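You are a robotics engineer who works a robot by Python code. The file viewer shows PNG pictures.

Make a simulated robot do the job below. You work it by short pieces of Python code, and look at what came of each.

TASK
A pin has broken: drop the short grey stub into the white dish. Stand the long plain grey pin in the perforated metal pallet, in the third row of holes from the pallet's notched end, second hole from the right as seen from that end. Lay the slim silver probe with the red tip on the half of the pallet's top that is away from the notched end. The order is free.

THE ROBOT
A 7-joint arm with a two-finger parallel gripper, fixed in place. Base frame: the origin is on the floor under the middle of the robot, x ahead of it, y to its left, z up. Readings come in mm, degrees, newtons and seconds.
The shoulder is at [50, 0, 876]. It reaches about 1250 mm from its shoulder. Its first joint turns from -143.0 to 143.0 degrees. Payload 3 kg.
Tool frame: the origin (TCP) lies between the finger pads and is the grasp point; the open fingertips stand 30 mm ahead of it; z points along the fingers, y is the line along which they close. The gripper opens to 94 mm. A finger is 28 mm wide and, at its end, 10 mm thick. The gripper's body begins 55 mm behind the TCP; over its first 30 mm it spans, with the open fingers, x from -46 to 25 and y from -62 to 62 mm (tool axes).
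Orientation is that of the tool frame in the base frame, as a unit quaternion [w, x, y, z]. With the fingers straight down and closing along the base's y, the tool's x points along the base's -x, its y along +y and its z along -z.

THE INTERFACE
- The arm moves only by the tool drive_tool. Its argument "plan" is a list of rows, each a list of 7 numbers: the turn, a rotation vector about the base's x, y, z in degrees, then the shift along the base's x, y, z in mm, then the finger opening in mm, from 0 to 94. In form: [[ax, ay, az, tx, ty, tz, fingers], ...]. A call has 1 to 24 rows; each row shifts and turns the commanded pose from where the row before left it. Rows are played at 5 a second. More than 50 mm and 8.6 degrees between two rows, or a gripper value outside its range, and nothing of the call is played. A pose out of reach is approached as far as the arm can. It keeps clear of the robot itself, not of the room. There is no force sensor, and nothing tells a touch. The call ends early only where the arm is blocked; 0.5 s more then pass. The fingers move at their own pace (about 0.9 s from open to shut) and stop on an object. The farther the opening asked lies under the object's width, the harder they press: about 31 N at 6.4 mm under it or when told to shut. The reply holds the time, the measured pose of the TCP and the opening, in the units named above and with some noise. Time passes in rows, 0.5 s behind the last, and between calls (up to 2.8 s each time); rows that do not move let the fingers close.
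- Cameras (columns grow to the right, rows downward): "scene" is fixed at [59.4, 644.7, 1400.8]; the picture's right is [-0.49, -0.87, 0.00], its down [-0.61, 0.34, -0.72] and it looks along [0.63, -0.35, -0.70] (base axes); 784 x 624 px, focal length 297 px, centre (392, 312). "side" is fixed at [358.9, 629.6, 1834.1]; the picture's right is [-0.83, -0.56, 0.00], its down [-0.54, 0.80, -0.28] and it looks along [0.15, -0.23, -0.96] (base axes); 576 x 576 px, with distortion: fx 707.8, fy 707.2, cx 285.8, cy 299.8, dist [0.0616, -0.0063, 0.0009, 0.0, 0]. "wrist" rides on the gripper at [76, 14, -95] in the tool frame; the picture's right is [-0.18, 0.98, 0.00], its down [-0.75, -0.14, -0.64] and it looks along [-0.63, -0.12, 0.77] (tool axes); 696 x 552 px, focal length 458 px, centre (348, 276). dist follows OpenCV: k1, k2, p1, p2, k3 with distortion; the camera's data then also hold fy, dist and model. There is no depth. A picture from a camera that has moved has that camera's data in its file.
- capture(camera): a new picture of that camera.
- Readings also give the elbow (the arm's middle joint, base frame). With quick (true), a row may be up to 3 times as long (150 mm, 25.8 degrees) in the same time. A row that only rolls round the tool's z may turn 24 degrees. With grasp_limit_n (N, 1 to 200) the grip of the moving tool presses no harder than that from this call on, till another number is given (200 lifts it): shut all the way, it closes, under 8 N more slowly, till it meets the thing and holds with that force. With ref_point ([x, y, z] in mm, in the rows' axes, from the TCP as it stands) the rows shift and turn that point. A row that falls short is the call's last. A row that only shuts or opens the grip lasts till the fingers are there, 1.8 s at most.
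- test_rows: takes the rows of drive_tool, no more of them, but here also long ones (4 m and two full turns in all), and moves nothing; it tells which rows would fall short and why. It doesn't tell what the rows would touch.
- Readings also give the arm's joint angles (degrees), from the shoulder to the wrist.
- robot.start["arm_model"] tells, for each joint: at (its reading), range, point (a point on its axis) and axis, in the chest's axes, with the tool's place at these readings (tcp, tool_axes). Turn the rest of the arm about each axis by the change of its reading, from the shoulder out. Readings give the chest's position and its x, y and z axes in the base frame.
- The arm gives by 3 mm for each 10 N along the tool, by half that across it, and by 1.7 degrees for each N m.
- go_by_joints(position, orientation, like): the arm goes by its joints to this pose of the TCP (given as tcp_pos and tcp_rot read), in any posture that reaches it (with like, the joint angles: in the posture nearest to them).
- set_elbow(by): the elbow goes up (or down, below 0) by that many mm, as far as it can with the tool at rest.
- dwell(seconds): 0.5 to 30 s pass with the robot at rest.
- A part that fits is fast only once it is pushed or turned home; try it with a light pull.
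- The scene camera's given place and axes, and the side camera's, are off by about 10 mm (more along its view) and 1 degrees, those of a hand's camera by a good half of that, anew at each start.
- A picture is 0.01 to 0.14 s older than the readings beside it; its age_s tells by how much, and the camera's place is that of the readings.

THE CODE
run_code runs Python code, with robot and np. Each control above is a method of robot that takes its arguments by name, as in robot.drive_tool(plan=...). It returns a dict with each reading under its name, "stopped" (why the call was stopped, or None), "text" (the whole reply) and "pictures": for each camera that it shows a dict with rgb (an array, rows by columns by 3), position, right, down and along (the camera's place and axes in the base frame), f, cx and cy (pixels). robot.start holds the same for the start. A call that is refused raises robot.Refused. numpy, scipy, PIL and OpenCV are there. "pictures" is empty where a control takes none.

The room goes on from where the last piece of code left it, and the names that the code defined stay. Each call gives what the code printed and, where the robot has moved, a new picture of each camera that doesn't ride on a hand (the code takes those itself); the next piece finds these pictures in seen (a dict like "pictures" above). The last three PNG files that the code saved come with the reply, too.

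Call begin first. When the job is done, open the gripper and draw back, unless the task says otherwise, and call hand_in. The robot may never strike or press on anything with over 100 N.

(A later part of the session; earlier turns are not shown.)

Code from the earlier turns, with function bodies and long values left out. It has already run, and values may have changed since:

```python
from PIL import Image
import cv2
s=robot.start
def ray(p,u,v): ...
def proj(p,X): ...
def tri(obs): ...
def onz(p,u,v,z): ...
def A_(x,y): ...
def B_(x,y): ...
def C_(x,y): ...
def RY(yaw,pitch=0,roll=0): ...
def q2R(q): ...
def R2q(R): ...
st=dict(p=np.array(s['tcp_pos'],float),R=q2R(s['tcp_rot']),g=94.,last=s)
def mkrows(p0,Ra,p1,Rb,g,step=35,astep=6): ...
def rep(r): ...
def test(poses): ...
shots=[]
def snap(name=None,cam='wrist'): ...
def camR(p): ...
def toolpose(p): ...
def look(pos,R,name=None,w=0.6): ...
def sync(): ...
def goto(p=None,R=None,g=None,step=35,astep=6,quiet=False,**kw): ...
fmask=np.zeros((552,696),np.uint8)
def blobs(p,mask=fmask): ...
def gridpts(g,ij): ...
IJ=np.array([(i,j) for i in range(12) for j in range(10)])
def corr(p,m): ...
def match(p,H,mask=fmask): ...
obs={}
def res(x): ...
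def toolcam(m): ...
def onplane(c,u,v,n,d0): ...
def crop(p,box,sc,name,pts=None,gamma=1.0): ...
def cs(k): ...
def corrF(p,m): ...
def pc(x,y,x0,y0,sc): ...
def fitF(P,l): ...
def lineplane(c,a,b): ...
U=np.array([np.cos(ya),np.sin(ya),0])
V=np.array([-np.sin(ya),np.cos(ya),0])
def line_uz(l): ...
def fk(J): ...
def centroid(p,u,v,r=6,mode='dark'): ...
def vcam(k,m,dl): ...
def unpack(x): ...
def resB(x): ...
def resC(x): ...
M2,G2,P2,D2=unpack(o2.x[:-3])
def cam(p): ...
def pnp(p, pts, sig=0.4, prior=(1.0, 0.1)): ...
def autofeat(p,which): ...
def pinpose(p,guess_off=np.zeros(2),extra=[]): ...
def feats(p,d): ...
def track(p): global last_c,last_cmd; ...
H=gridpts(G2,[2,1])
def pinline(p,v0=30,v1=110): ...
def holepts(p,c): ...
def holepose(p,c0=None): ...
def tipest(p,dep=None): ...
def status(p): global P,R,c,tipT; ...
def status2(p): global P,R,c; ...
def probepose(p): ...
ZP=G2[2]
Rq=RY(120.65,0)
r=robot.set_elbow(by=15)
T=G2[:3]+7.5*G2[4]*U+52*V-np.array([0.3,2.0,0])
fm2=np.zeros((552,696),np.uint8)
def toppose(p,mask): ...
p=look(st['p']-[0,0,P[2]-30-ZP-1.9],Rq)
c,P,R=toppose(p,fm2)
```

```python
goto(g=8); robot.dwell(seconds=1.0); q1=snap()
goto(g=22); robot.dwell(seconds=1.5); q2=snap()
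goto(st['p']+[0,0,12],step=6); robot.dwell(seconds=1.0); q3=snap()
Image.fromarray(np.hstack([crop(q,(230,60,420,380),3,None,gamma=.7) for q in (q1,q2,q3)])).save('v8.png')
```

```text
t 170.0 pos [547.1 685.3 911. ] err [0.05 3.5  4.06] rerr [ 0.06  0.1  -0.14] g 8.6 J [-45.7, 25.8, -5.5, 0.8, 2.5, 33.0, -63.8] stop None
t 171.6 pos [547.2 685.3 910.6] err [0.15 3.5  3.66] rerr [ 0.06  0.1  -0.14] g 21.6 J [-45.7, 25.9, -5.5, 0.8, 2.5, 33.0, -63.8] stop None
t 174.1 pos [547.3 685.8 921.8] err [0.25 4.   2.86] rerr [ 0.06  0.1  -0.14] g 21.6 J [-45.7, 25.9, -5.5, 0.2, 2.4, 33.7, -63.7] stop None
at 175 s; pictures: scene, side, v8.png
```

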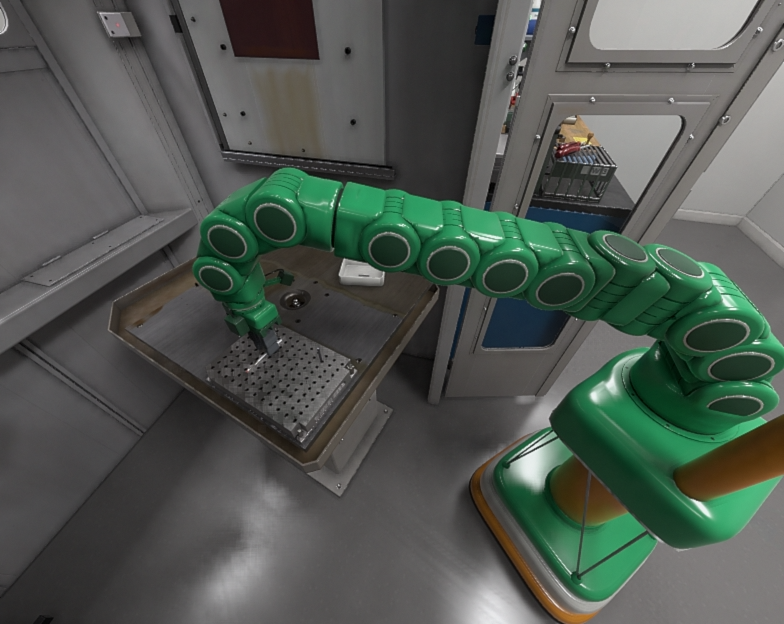

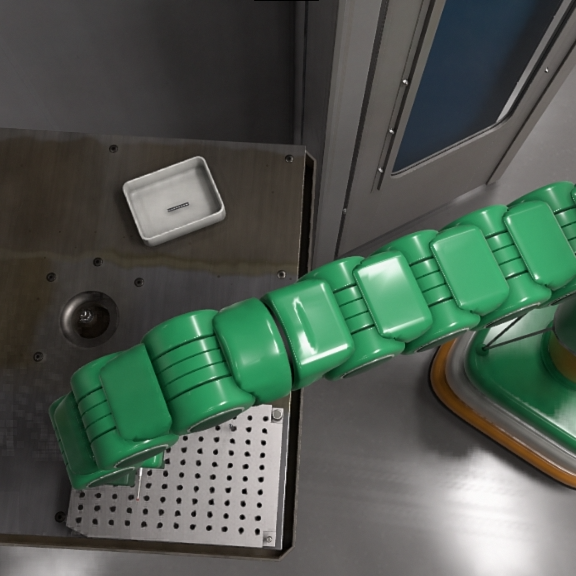

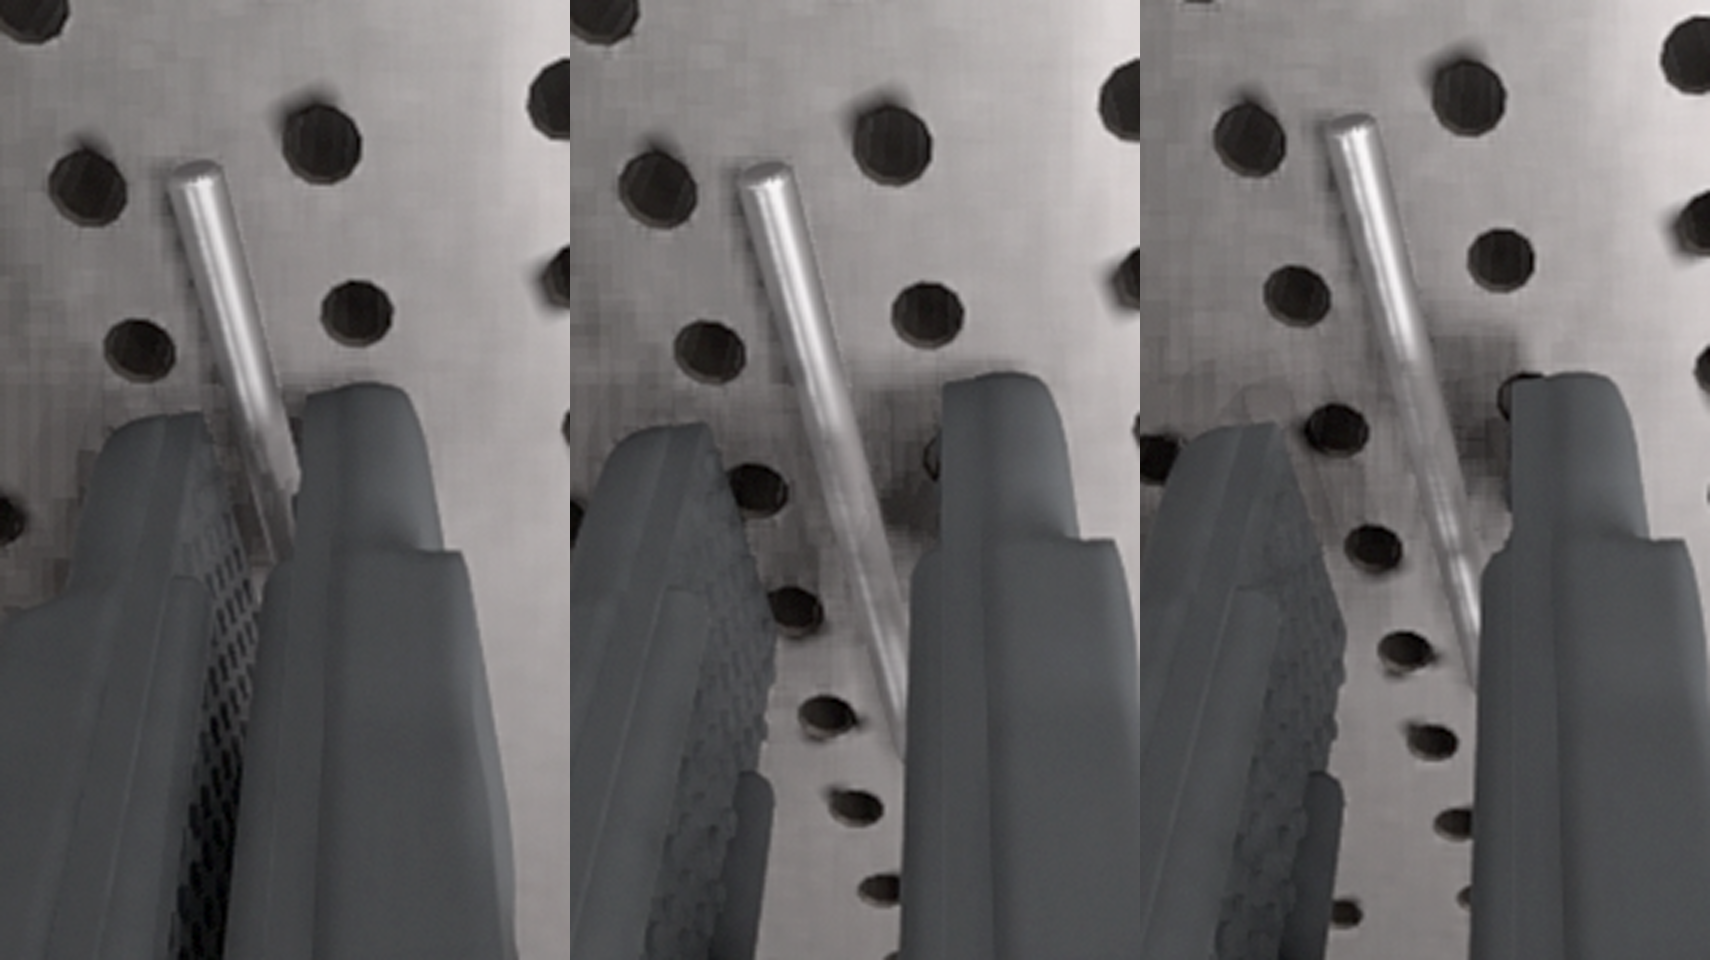

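```python
goto([546,680,948],step=12,quiet=True)
goto([545,640,995],RY(100,0),step=15,astep=5,quiet=True)
goto([500,600,1010],RY(60,0),g=94,step=20,astep=5,quiet=True)
f1=look([440,595,1010],RY(35,-8),'f1.png')
f2=look([480,590,1000],RY(110,0),'f2.png')
```

```text
t 182.0 pos [ 440.9  597.3 1014.9] err [0.9 2.3 4.9] rerr [ 0.14 -0.02  0.23] g 93.6 J [-53.1, 16.7, -1.8, 10.9, 5.2, 31.2, 20.4] stop None
t 186.1 pos [ 478.6  592.9 1002.3] err [-1.4  2.9  2.3] rerr [0.38 0.15 0.11] g 93.6 J [-50.4, 16.0, -2.5, 12.7, 3.7, 27.0, -56.4] stop None
at 186 s; pictures: scene, side, f1.png, f2.png
```

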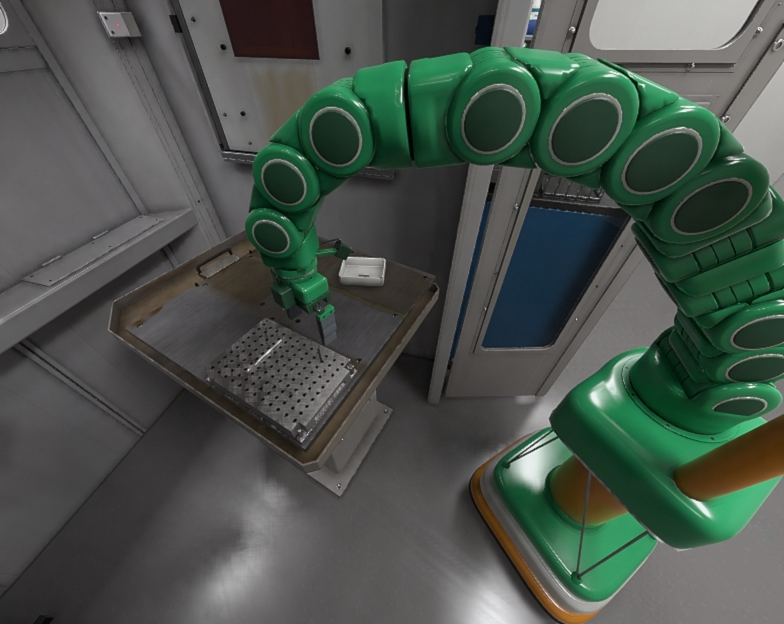

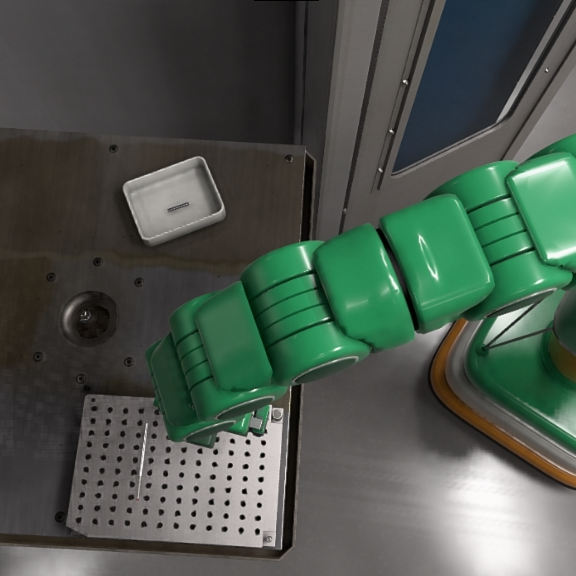

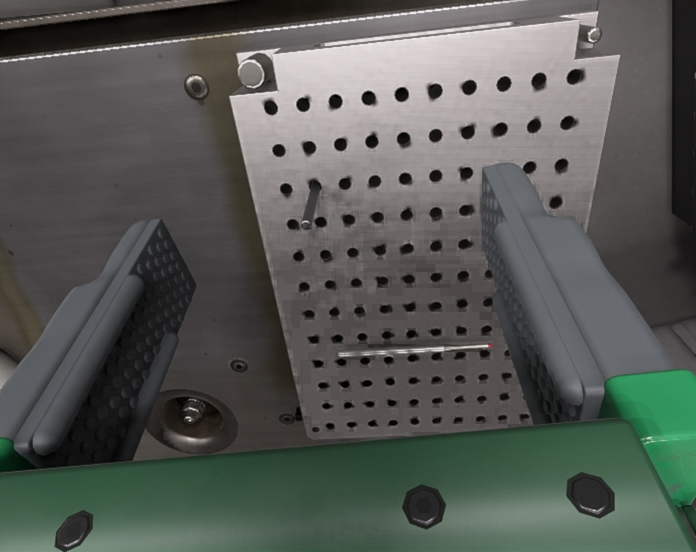

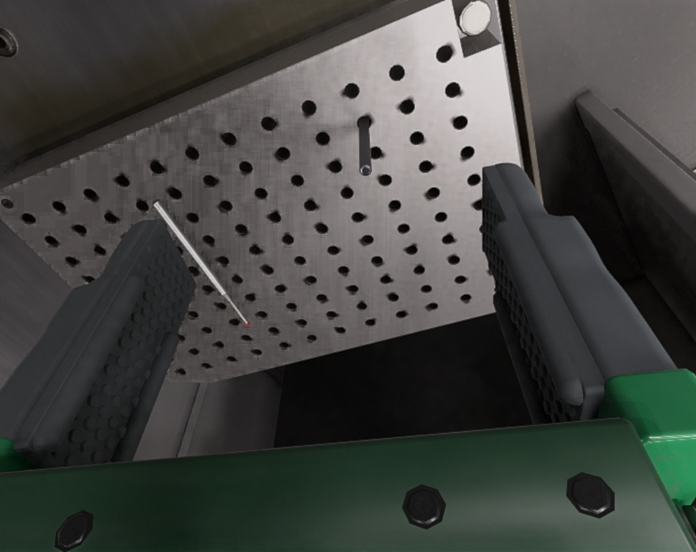

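```python
c1,_,_=toppose(f1,fmask); c2,_,_=toppose(f2,fmask)
X,e=tri([(c1,305.5,224),(c2,365.5,170)]); d=X-H; print('pin top',d@U,d@V,d[2],e)
for a,b in (((339,354.5),(156,204)),((491,346),(247,325))):
    X,e=tri([(c1,*a),(c2,*b)]); d=X-G2[:3]; print('probe',d@U,d@V,d[2],e)
# bore depth by correlating a rendered bottom disc with the picture
def depthscore(p,c,holes,Ds,rs):
    g=p['rgb'].astype(float).mean(2); sc=np.zeros((len(Ds),len(rs)))
    for ij in holes:
        Xh=gridpts(G2,ij); uv=proj(c,Xh); yy,xx=np.mgrid[int(uv[1])-12:int(uv[1])+13,int(uv[0])-12:int(uv[0])+13]
        dirs=((xx-c['cx'])/c['f'])[...,None]*c['right']+((yy-c['cy'])/c['f'])[...,None]*c['down']+c['along']
        def rad(z):
            q=c['position']+dirs*((z-c['position'][2])/dirs[...,2])[...,None]; return np.linalg.norm((q-Xh)[...,:2],axis=-1)
        m=rad(Xh[2])<2.6
        for i,D in enumerate(Ds):
            rr=rad(Xh[2]-D)[m]
            for j,r0 in enumerate(rs):
                b=1/(1+np.exp((rr-r0)/0.12)); y=g[yy,xx][m]
                A=np.stack([np.ones_like(b),b],1); co=np.linalg.lstsq(A,y,rcond=None)[0]
                sc[i,j]+=np.sum((A@co-y)**2) if co[1]<0 else np.sum((y-y.mean())**2)
    return sc
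Ds=np.arange(18,34,.5); rs=np.arange(2.4,3.7,.1)
c7b,_,_,_=pnp(shots[7],[(gridpts(G2,ij),uv) for ij,uv in zip(*obs[7])])
sc=depthscore(shots[7],c7b,[(0,1),(0,2),(0,3),(0,4),(1,2),(1,3)],Ds,rs); i,j=np.unravel_index(sc.argmin(),sc.shape); print('depth',Ds[i],'r',rs[j]); print(np.c_[Ds,sc.min(1),rs[sc.argmin(1)]][::2])
crop(f1,(230,40,520,380),4,'f3.png',gamma=.6);
```

```text
n 56 e 0.33 uv [21.6  32.83] tip h 106.25 P-cmd [-39.3    8.4   15.17] z [ -6.49  -4.38 -56.76]
n 64 e 0.35 uv [53.68  7.59] tip h 94.23 P-cmd [1.16 3.01 3.14] z [ -0.17   0.48 -57.3 ]
pin top 0.1263252069597243 0.15519222165366098 46.53072275772229 [0.022903812004894476, 0.022903812005128574]
probe 157.50083408812677 16.02115184095169 4.97264585026312 [0.10529697708154191, 0.10529697708156761]
probe 159.5198281911474 114.92920409010986 2.968421070649242 [0.07680610194891084, 0.07680610194898829]
depth 23.5 r 3.0000000000000004
[[   18.    9897.34     2.4 ]
 [   19.    8883.98     2.5 ]
 [   20.    8051.87     2.6 ]
 [   21.    7437.39     2.7 ]
 [   22.    7065.57     2.8 ]
 [   23.    6953.88     2.9 ]
 [   24.    7061.82     3.1 ]
 [   25.    7298.36     3.2 ]
 [   26.    7767.69     3.3 ]
 [   27.    8436.51     3.4 ]
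 [   28.    9255.24     3.5 ]
 [   29.   10181.93     3.6 ]
 [   30.   11194.34     3.7 ]
 [   31.   12867.3      3.7 ]
 [   32.   15066.77     3.7 ]
 [   33.   17591.97     3.7 ]]
at 186 s; pictures: f3.png
```

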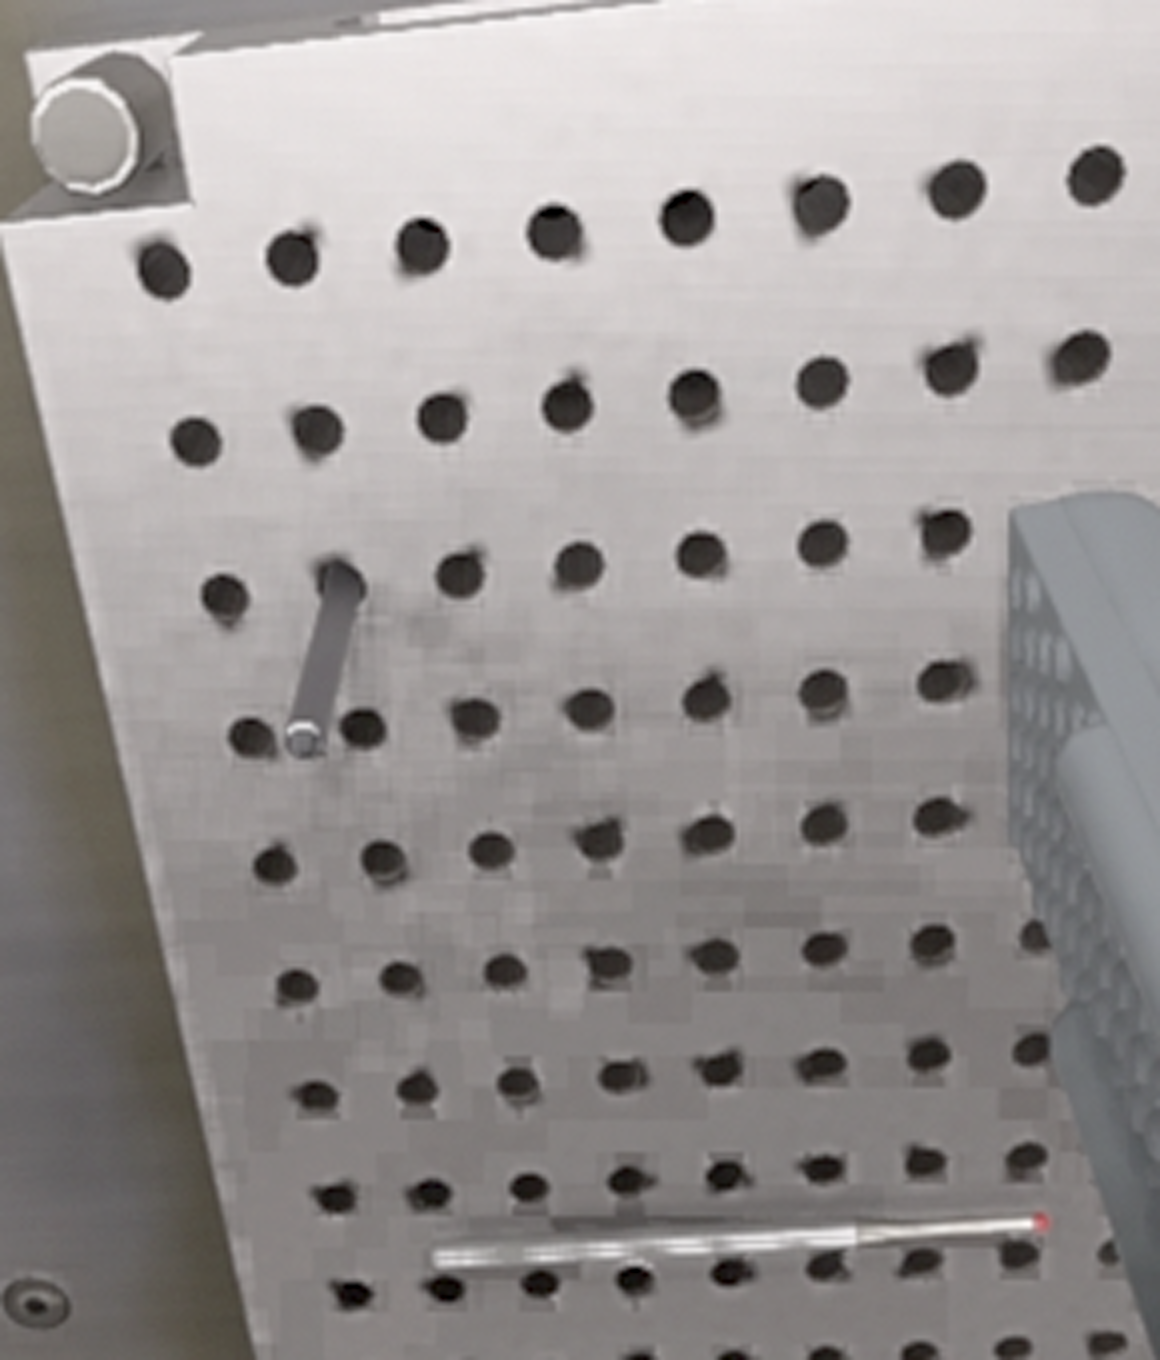

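```python
goto([450,520,1080],RY(60,0),step=25,astep=6,quiet=True)
goto([380,300,1140],RY(30,0),step=30,astep=6)
r=robot.dwell(seconds=5)
q=snap(cam='side')
Image.fromarray(np.hstack([crop(s['pictures']['side'],(40,130,330,560),2,None),crop(q,(40,130,330,560),2,None)])).save('end.png')
```

```text
t 190.4 pos [ 381.4  304.6 1143.3] err [1.4 4.6 3.3] rerr [ 0.31 -0.27 -0.09] g 93.6 J [-39.7, 1.1, -2.9, 25.5, 6.1, 24.8, 8.5] stop None
at 195 s; pictures: scene, side, end.png
```

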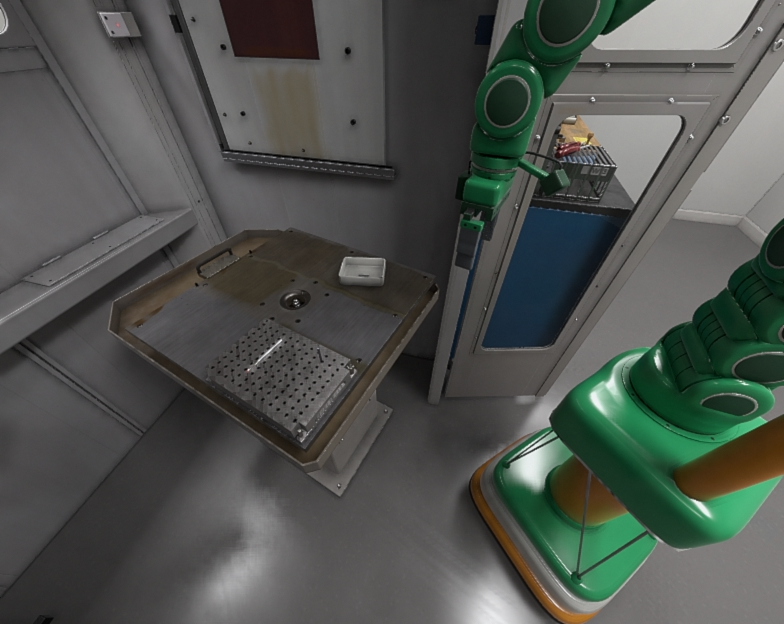

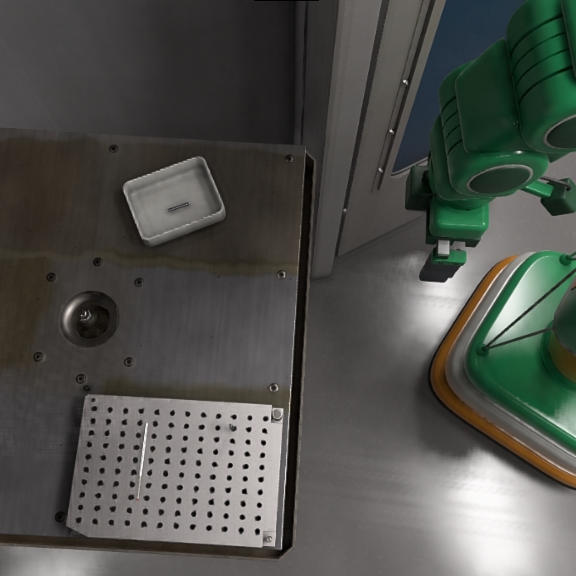

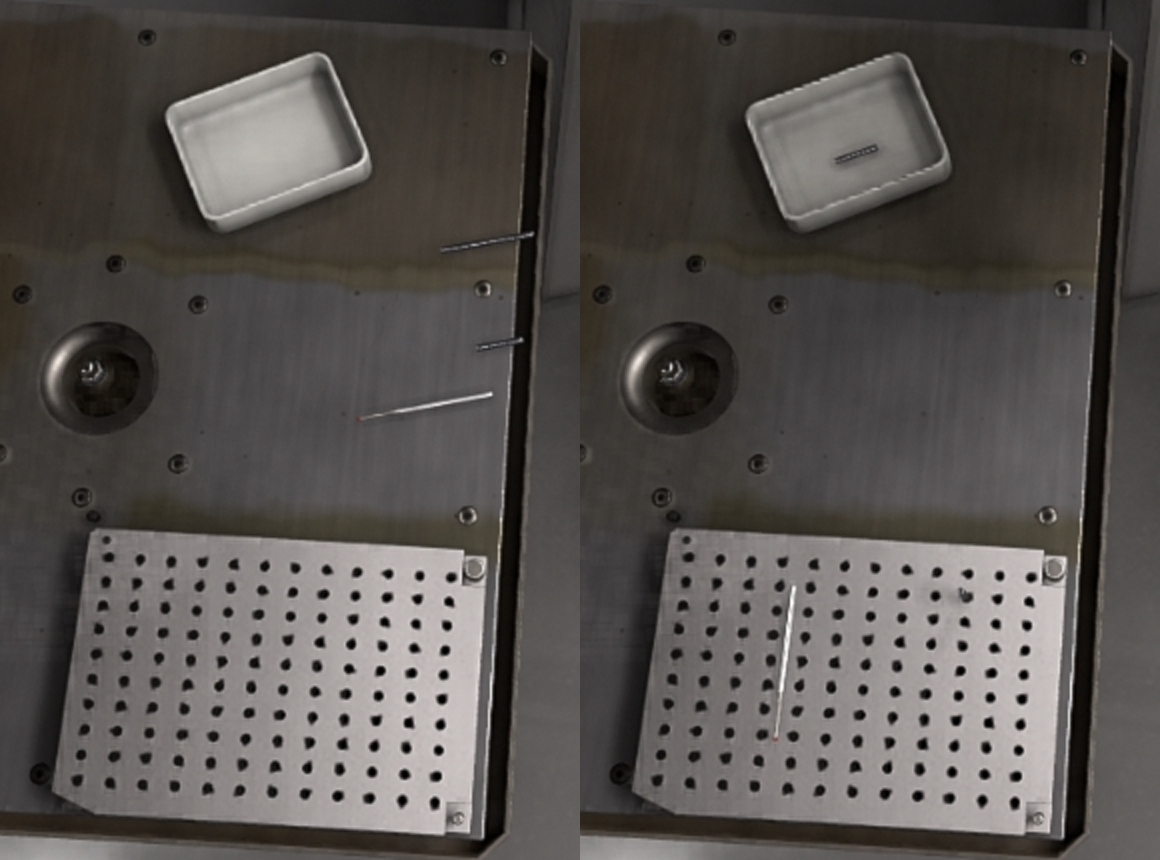

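Request:
hand_in()

```text
Handed in.
```

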